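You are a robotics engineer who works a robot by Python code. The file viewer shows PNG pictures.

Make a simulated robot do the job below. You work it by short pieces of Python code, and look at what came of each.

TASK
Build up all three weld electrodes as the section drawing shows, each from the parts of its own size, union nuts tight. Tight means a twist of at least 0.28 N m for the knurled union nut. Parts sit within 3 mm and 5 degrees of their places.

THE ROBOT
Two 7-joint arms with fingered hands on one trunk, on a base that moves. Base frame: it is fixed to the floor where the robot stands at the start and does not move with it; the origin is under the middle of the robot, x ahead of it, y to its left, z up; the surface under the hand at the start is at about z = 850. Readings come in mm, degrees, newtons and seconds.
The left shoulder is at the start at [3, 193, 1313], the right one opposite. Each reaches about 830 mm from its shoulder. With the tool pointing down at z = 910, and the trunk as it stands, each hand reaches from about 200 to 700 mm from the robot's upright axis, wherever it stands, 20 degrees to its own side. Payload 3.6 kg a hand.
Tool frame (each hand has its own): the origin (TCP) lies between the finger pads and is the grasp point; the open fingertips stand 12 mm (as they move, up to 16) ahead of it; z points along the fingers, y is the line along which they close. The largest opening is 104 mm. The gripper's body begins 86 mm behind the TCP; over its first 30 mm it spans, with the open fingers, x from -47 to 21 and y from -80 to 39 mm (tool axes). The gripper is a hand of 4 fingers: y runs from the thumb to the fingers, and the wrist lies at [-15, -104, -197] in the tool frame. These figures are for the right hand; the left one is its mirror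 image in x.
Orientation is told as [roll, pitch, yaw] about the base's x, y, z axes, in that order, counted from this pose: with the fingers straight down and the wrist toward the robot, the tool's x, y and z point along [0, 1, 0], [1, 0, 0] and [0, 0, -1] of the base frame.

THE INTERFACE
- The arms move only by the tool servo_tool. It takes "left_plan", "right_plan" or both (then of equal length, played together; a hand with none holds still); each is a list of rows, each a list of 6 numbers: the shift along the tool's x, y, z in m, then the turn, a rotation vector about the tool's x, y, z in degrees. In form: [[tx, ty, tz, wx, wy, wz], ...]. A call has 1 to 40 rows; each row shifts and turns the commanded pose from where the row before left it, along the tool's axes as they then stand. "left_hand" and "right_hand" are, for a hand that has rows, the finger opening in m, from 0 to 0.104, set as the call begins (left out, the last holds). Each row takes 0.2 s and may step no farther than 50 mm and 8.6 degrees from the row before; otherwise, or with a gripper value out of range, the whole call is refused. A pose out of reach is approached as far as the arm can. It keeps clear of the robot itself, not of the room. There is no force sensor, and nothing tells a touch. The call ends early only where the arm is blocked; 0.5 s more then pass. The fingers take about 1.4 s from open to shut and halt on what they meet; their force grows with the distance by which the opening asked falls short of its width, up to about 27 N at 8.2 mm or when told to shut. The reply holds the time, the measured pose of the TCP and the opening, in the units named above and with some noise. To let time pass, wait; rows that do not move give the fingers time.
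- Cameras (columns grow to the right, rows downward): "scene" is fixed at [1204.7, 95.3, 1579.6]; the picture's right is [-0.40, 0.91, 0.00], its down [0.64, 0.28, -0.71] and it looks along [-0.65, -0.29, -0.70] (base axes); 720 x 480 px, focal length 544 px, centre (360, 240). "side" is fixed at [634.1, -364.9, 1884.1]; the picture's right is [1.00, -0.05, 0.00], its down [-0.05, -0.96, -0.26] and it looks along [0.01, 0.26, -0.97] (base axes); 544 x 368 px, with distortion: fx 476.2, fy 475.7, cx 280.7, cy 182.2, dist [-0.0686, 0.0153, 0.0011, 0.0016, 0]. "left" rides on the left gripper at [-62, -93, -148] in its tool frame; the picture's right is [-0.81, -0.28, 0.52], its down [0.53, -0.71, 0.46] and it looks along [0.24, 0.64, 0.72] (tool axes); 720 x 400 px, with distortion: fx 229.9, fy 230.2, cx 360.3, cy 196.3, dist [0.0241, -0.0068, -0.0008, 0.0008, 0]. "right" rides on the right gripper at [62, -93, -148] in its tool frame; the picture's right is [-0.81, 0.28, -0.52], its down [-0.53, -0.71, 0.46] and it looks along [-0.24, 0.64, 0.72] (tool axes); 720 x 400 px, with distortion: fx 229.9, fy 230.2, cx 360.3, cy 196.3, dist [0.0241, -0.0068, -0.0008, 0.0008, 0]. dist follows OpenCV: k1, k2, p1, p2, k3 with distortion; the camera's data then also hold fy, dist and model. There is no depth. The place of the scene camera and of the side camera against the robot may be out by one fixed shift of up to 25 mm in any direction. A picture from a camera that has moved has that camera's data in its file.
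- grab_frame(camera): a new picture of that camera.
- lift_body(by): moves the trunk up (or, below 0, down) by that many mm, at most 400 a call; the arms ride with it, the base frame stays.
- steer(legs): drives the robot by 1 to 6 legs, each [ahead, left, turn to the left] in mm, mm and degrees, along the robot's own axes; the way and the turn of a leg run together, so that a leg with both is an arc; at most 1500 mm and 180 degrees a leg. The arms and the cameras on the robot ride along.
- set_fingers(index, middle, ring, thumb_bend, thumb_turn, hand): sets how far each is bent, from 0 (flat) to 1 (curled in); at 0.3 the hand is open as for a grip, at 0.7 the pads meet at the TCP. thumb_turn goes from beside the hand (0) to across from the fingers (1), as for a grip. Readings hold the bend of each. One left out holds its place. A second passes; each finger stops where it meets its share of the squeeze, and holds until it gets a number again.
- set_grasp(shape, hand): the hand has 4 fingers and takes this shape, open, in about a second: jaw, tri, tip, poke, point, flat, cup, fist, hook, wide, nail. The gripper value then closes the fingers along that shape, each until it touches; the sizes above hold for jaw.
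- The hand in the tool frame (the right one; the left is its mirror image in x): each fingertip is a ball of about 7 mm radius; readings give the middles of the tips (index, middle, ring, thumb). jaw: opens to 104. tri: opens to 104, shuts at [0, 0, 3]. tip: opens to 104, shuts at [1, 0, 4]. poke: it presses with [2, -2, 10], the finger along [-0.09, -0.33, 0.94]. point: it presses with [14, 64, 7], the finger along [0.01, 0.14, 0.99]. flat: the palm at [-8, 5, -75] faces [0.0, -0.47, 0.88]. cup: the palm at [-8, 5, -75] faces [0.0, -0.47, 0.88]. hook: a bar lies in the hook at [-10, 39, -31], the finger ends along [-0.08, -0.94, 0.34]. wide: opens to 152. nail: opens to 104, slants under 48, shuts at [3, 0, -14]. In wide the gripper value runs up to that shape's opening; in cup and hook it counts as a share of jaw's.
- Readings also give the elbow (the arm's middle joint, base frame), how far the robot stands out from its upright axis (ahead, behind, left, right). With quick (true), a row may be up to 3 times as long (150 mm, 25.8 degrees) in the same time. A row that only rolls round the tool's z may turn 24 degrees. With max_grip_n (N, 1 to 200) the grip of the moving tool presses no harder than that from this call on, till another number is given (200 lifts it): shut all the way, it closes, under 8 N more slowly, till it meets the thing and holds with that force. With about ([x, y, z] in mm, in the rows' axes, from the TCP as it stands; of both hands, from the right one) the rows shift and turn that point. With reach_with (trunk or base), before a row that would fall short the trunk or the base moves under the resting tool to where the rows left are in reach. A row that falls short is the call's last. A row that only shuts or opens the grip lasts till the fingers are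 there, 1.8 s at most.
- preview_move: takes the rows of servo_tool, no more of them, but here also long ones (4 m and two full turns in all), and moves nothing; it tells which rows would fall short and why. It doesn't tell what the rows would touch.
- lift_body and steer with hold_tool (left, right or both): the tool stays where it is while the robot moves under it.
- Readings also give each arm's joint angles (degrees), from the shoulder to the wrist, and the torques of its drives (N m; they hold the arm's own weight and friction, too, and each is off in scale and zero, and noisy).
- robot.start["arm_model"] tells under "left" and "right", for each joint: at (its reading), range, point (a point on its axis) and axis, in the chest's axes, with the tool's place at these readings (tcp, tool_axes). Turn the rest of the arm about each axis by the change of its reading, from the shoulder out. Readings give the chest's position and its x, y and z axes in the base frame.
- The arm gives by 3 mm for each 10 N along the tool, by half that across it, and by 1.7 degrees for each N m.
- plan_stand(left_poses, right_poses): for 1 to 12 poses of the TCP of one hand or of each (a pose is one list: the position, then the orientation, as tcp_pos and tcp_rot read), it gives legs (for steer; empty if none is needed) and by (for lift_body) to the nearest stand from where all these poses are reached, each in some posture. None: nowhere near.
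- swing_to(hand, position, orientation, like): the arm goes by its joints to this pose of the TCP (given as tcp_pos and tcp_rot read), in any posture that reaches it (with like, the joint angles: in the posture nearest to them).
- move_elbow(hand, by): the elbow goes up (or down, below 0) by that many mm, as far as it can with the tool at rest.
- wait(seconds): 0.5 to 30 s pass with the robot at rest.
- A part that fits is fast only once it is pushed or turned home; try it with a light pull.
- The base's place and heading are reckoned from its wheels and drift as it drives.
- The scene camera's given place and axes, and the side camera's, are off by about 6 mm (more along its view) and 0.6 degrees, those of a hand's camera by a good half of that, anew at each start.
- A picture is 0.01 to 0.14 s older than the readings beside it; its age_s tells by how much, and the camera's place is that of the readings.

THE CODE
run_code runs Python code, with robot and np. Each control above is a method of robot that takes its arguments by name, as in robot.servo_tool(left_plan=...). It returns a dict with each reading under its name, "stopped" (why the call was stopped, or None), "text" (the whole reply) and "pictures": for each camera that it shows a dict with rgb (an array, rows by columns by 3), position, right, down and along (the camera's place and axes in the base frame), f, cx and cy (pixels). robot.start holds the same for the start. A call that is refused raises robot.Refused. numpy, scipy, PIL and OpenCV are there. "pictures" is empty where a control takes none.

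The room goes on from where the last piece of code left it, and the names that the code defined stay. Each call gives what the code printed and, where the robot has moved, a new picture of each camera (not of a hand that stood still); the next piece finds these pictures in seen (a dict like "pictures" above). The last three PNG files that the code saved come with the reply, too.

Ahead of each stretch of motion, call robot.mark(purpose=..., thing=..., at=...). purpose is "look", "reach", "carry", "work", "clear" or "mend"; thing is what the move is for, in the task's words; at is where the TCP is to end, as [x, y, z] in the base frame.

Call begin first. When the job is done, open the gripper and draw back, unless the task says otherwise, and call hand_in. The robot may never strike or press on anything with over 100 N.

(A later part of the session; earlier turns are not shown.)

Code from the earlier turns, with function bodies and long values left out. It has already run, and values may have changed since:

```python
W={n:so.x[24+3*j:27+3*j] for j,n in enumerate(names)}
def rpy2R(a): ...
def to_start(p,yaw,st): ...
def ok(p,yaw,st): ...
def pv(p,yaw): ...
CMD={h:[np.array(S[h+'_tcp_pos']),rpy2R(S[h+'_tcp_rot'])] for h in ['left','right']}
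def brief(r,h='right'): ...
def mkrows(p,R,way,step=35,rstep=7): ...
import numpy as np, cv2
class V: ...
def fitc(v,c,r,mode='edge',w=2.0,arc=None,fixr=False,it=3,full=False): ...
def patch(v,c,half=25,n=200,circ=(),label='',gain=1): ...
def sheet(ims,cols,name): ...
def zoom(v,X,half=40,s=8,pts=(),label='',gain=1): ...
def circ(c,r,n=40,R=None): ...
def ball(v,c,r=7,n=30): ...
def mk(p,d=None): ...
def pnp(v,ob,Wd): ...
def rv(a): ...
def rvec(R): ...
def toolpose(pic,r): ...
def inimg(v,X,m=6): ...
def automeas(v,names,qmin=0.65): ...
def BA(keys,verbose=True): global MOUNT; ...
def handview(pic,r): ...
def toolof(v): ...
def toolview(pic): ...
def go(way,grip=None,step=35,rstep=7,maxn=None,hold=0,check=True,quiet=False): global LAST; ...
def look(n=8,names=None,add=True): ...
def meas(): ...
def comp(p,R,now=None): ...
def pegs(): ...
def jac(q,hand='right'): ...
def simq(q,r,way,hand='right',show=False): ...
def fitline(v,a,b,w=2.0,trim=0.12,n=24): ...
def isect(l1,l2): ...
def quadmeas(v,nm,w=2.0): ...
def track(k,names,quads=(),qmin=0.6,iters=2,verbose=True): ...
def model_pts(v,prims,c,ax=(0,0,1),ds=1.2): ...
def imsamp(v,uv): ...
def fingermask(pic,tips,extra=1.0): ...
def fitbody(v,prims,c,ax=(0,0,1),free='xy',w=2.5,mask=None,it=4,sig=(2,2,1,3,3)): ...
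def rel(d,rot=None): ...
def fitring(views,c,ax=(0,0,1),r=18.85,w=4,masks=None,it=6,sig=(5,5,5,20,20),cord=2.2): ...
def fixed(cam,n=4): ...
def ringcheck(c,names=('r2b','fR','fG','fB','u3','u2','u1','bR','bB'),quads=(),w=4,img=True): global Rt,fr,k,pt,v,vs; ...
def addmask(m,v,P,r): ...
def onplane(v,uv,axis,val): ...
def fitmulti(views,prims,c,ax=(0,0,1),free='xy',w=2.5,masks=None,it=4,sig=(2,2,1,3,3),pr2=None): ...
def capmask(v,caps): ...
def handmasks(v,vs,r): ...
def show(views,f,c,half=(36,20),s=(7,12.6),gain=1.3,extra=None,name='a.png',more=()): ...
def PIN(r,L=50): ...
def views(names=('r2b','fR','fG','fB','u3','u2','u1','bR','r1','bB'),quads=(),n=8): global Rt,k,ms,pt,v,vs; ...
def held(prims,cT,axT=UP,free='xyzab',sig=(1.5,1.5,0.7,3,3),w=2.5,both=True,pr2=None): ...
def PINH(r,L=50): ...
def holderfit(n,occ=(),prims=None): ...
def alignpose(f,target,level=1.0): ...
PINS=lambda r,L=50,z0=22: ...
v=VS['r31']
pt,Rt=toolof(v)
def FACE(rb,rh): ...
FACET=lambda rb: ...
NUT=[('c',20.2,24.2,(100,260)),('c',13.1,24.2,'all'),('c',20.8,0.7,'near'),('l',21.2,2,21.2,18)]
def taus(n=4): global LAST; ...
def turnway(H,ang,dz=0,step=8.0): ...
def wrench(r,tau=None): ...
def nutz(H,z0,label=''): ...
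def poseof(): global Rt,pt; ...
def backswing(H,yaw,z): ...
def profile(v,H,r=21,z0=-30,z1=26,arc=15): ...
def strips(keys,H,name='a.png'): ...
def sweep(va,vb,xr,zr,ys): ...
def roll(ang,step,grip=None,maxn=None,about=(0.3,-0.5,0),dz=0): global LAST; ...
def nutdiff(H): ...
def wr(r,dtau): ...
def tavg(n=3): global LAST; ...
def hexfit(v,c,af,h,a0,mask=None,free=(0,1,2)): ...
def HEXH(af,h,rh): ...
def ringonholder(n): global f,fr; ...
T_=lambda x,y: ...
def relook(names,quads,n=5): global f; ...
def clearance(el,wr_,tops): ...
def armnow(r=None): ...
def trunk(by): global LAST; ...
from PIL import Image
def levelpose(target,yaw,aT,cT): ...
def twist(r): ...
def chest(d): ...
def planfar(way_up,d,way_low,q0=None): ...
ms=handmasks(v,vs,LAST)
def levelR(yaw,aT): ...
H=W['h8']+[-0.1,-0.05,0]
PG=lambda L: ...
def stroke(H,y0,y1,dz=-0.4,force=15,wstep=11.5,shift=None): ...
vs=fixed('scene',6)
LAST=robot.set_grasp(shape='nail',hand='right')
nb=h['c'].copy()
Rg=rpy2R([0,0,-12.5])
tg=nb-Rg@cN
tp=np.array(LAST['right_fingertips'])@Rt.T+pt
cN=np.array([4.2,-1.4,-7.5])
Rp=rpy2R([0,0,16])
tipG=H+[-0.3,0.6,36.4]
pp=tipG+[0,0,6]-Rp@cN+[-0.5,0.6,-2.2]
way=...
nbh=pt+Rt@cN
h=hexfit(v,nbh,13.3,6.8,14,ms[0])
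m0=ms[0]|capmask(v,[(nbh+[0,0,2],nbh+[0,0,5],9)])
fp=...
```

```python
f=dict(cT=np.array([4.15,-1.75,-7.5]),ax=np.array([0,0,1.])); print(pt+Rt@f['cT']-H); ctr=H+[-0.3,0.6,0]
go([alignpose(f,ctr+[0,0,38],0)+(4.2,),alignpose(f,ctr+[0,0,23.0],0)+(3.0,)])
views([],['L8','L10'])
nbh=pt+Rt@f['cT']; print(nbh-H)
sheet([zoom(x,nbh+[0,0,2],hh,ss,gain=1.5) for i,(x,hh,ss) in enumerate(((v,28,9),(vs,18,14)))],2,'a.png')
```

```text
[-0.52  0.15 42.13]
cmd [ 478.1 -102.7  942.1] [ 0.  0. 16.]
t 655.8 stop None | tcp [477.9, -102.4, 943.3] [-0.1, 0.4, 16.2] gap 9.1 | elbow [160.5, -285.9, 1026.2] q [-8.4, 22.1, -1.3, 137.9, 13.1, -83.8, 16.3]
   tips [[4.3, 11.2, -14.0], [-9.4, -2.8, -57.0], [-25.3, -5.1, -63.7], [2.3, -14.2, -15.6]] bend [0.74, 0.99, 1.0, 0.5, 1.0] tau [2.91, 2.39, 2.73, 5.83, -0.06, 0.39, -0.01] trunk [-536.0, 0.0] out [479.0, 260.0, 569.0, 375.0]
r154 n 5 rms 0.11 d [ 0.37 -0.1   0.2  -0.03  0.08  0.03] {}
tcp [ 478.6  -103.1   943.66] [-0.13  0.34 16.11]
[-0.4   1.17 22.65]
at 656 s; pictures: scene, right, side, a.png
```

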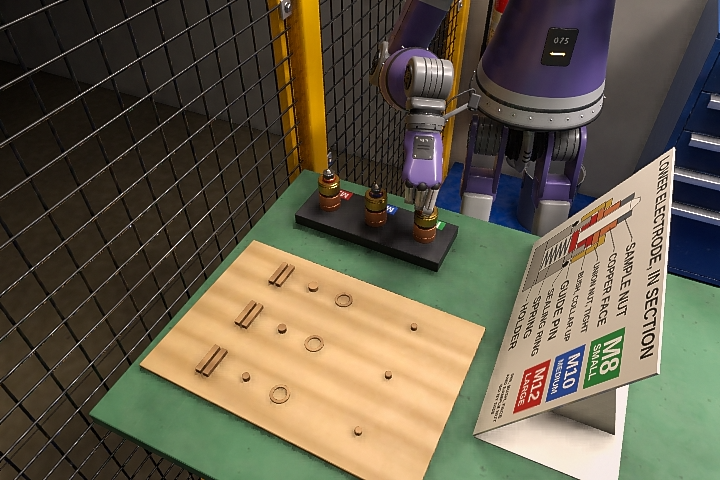

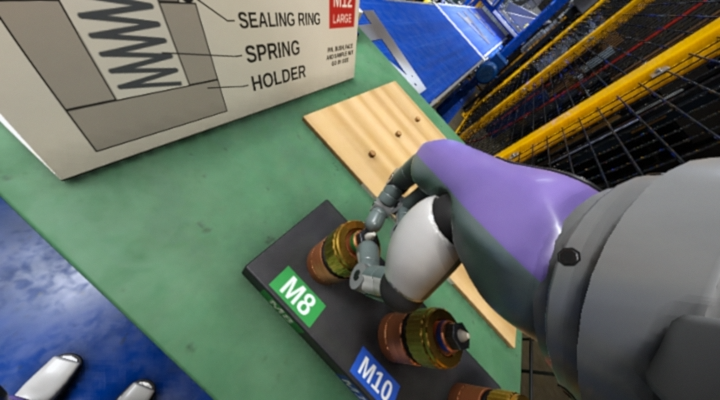

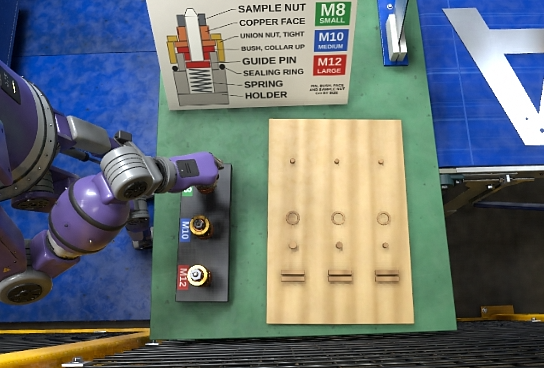

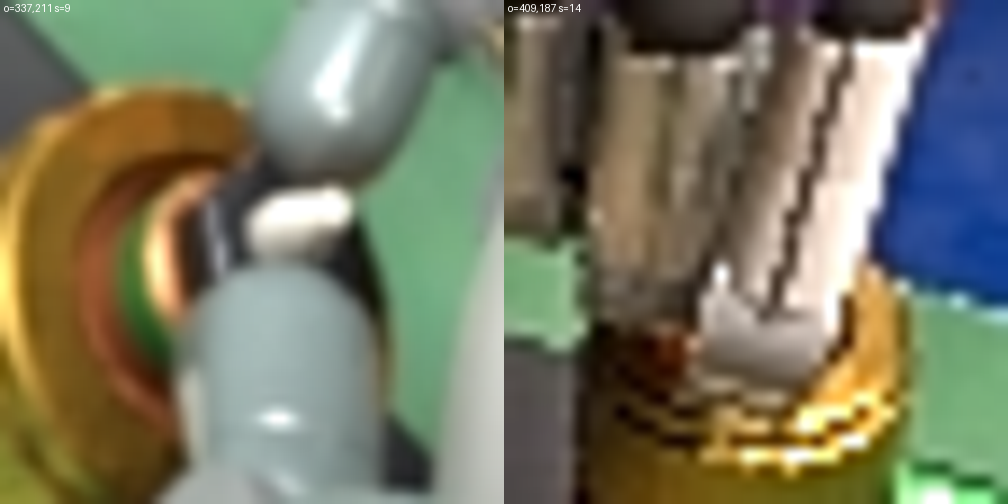

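```python
robot.mark(purpose='clear',thing='sample nut M8',at=[500,-108,990])
go([],grip=26,hold=1,check=False,quiet=True)
pc,Rc=CMD['right']
go([(pc+[0,0,24],Rc,12),(pc+[22,-5,46],rpy2R([0,0,14]),20)],quiet=True); brief(LAST)
views([],['L8','L10','L12'],10)
ims=[]
for n,af,hh in (('h8',13.3,6.8),('h10',17.2,8.5),('h12',19.2,10.3)):
    c=W[n]+[0,0,22]
    ims.append(zoom(v,c,34,7.4,gain=1.7,label=n) if inimg(v,c,5) else Image.new('RGB',(500,500)))
for n in ('h8','h10','h12'): ims.append(zoom(vs,W[n]+[0,0,12],24,10.5,gain=1.6,label=n))
sheet(ims,3,'a.png')
```

```text
t 658.5 stop None | tcp [499.9, -107.1, 989.9] [0.2, 0.3, 14.4] gap 26.2 | elbow [203.8, -280.8, 1025.8] q [0.7, 22.4, 1.1, 139.7, 16.7, -94.9, 16.9]
   tips [[2.4, 20.6, -13.4], [-8.9, -3.7, -46.8], [-25.0, -6.7, -56.1], [1.5, -20.7, -14.6]] bend [0.71, 0.93, 0.95, 0.5, 1.0] tau [5.05, 3.42, 2.64, 5.49, -0.14, 0.63, -0.01] trunk [-536.0, 0.0] out [479.0, 260.0, 569.0, 377.0]
r155 n 5 rms 0.11 d [ 0.32  0.11  0.37 -0.04  0.13  0.02] {}
tcp [ 500.9  -107.88  989.82] [ 0.03  0.25 14.29]
at 659 s; pictures: scene, right, side, a.png
```

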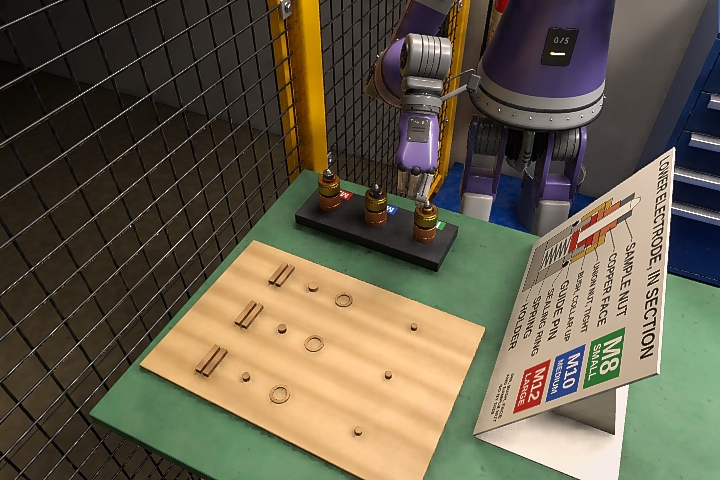

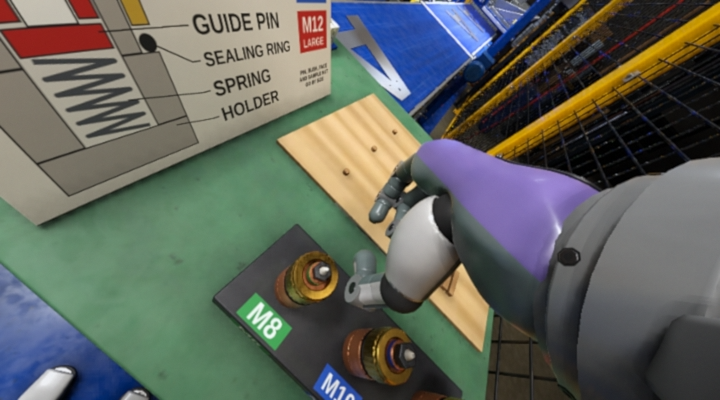

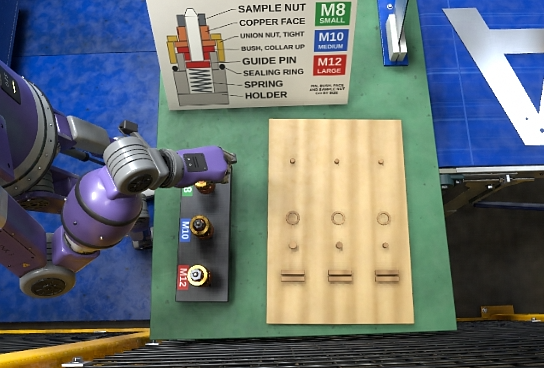

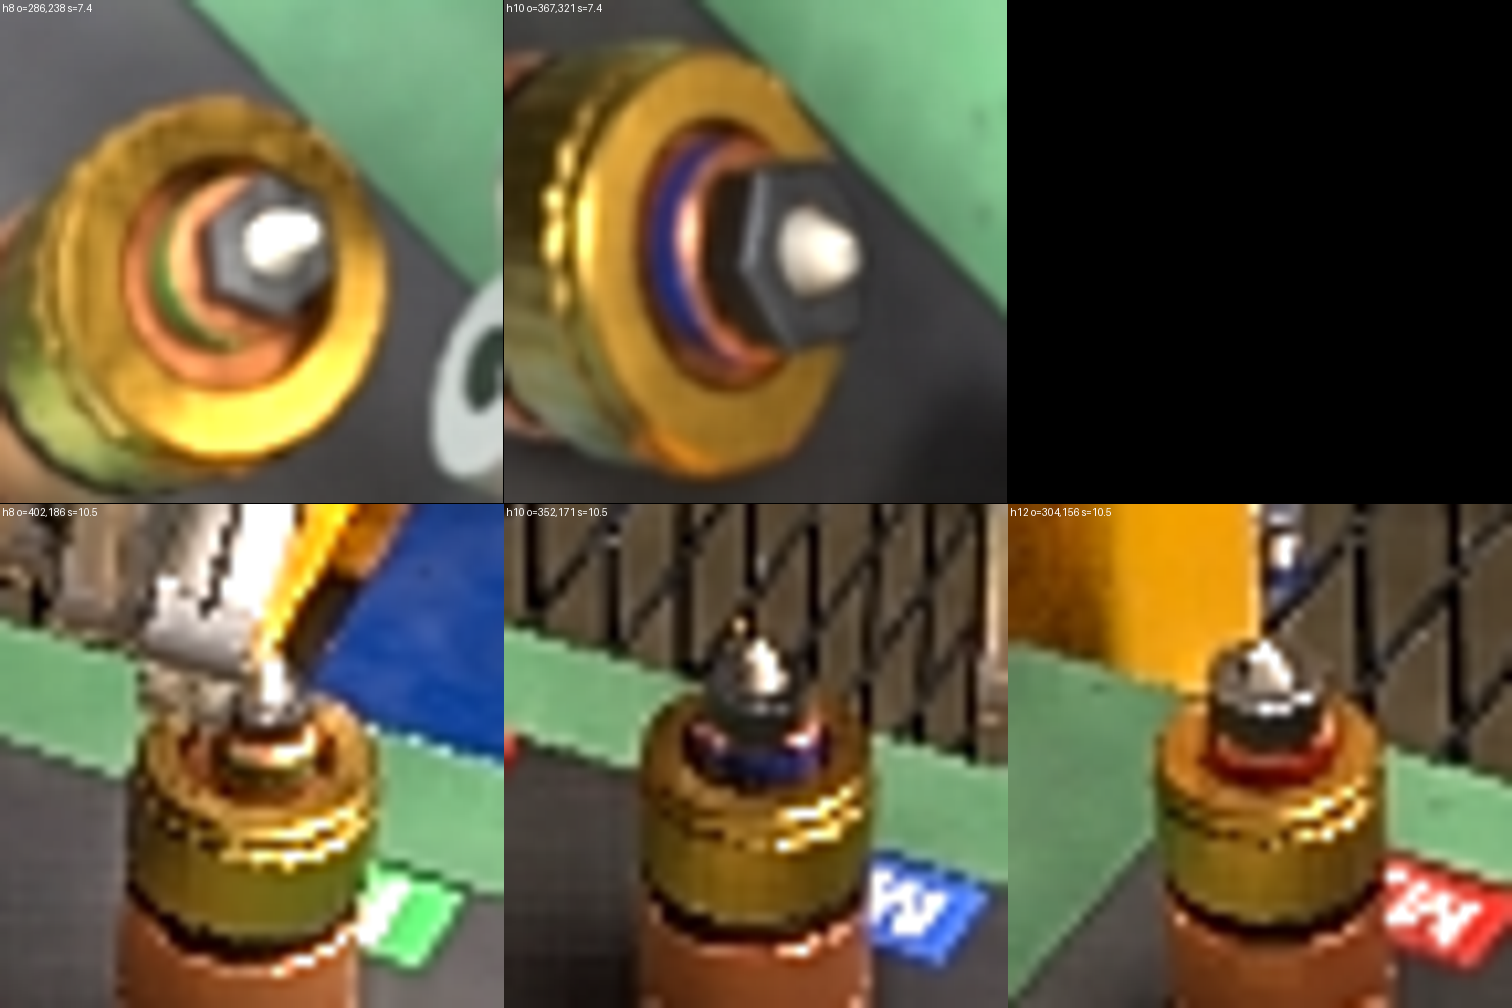

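```python
ims=[]
for n,af,hh,rb in (('h8',13.3,6.8,8.5),('h10',17.2,8.5,10)):
    Hn=W[n]; best=None
    for a0 in (0,15,30,45):
        h=hexfit(v,Hn+[0,0.4,22.1],af,hh,a0); 
        if best is None or abs(h['a']-a0)<abs(best[0]['a']-best[1]): best=(h,a0)
    h=best[0]; g=fitmulti([v],[('c',rb,17,(-80,80))],Hn+[0,0,5.1],free='xy'); u=fitmulti([v,vs],NUT,Hn+[0,0,-9.7],free='xyz')
    print(n,'sample nut',h['c']-Hn,round(h['a']),'face',g['c']-Hn,'union',u['c']-Hn)
    ims.append(zoom(v,Hn+[0,0,22],26,10,[(h['P'][0],(0,255,0)),(model_pts(v,[('c',rb,17,'all')],Hn+[0,0.3,5.1])[0],(255,0,0))],gain=1.7,label=n))
sheet(ims,2,'a.png')
robot.mark(purpose='clear',thing='weld electrodes',at=[640,-170,1070])
way=[(np.array([570,-135,1035.]),rpy2R([0,0,8])),(np.array([660,-175,1080.]),rpy2R([0,0,0]))]
o=simq(LAST['right_joint angles'],LAST,way,show=True)
go(way,grip=90,step=36); armnow()
vs=fixed('scene',8); sd=fixed('side',8)
Image.fromarray(np.clip(vs.im*1.25,0,255).astype(np.uint8)).crop((285,145,475,275)).resize((1330,910),Image.BICUBIC).save('b.png')
```

```text
h8 sample nut [-0.43  0.35 22.1 ] 21 face [1.67 0.08 5.1 ] union [-0.07  0.   -9.83]
h10 sample nut [-0.35  0.91 22.1 ] 43 face [ 1.24 -0.02  5.1 ] union [ 0.27  0.25 -9.31]
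[ 570. -135. 1035.] q [  16.   25.    4.  130.   20. -102.   18.] elbow [ 280. -270. 1040.] wrist [ 469. -164. 1232.]
[ 660. -175. 1080.] q [  33.   28.    4.  112.   19. -103.   17.] elbow [ 356. -265. 1081.] wrist [ 556. -190. 1277.]
cmd [ 660. -175. 1080.] [0. 0. 0.]
t 660.5 stop None | tcp [659.5, -174.7, 1080.0] [-0.1, 0.3, 0.4] gap 91.8 | elbow [359.3, -265.8, 1082.4] q [33.9, 27.9, 3.8, 111.6, 19.7, -103.2, 16.9]
   tips [[-0.8, 51.8, 4.0], [-8.9, -3.7, -46.8], [-25.0, -6.7, -56.1], [-0.9, -53.1, 3.0]] bend [0.34, 0.93, 0.95, 0.35, 0.98] tau [11.06, 4.46, 3.6, 4.79, -0.24, 0.7, 0.01] trunk [-536.0, 0.0] out [529.0, 260.0, 569.0, 406.0]
shoulder [ 173. -163. 1314.] elbow [ 358. -266. 1083.] wrist [ 556. -190. 1279.] pitch 6.7 clear [101. 113. 168.]
at 661 s; pictures: scene, right, side, a.png, b.png
```

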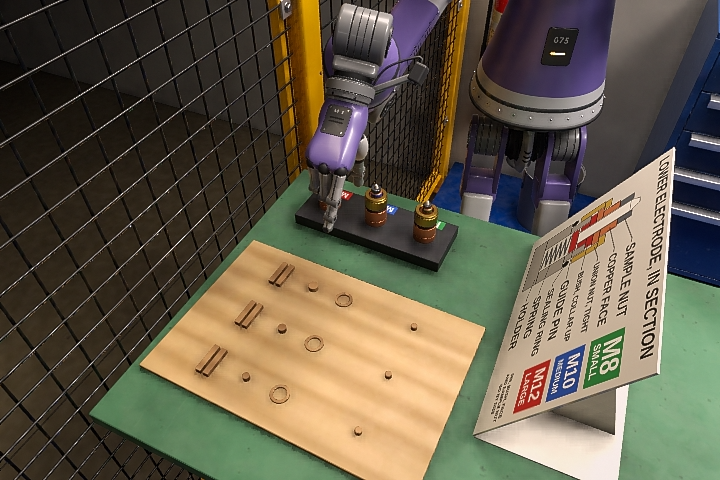

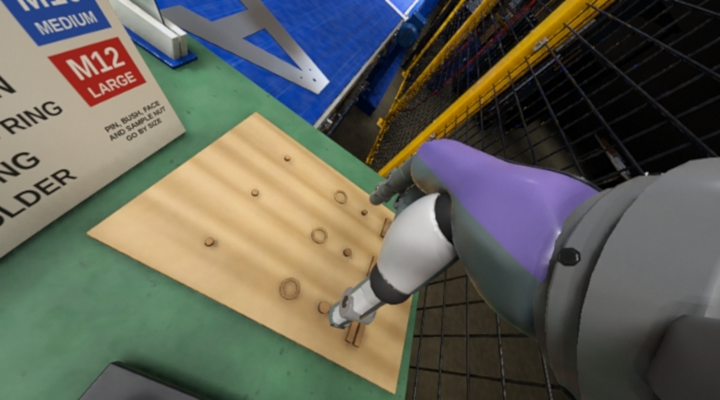

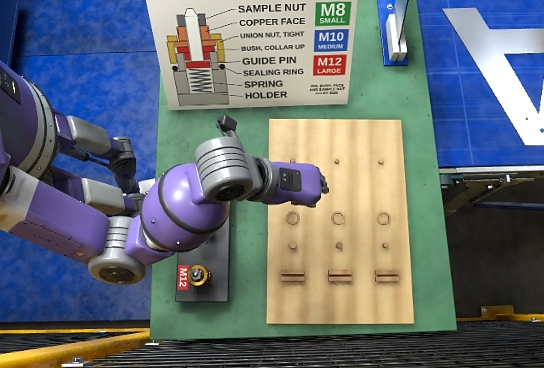

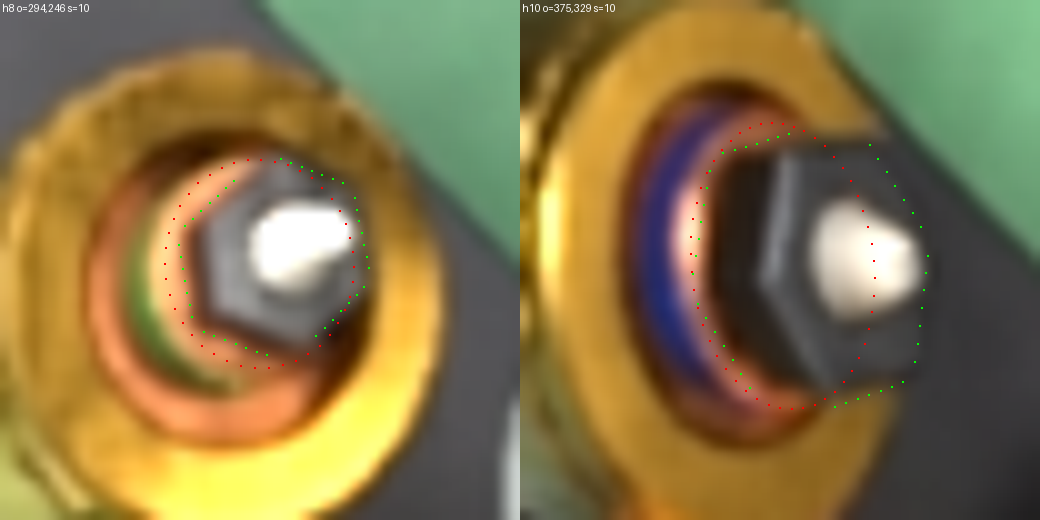

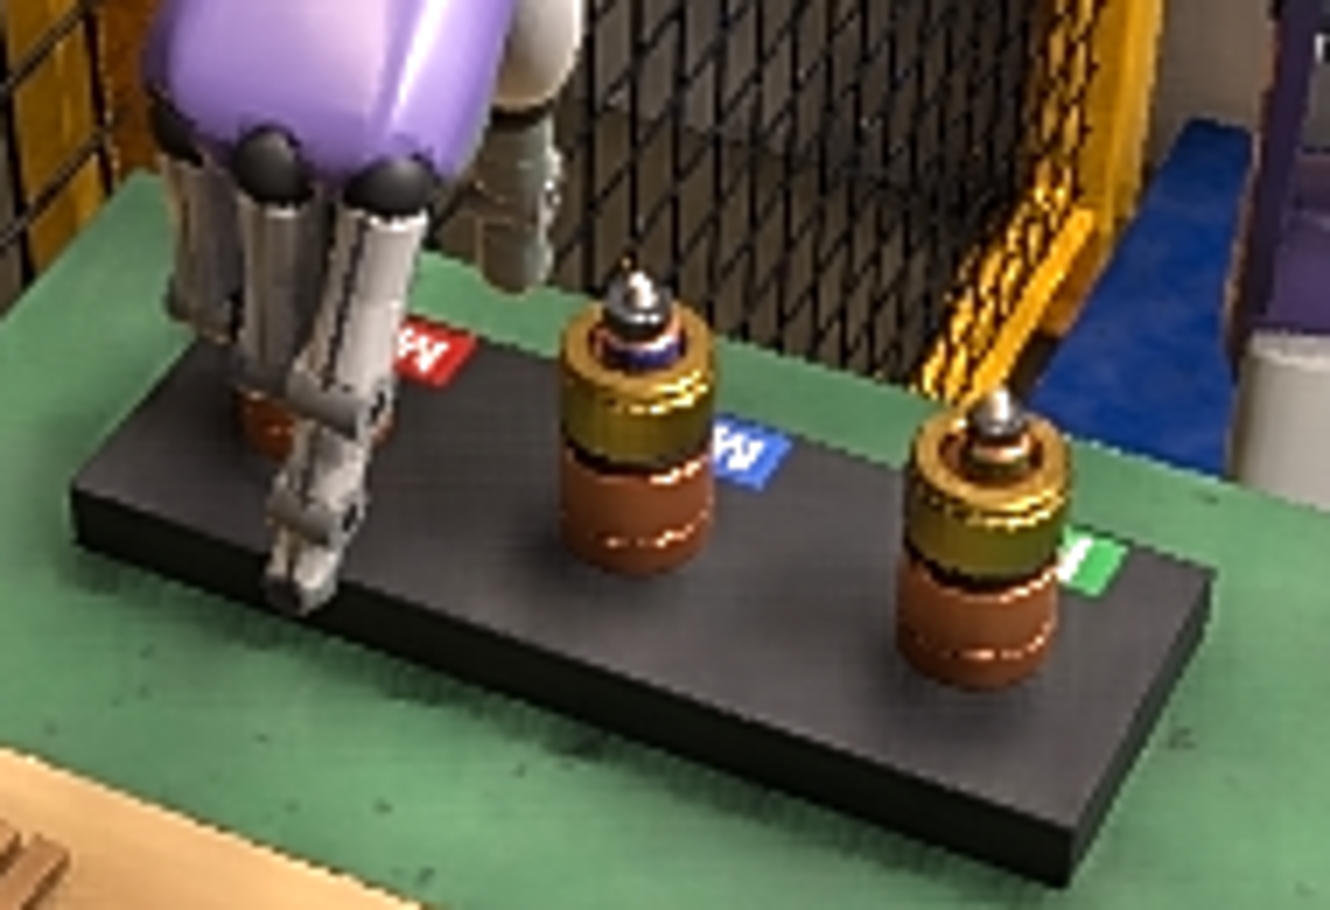

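Request:
hand_in()

```text
Handed in.
```

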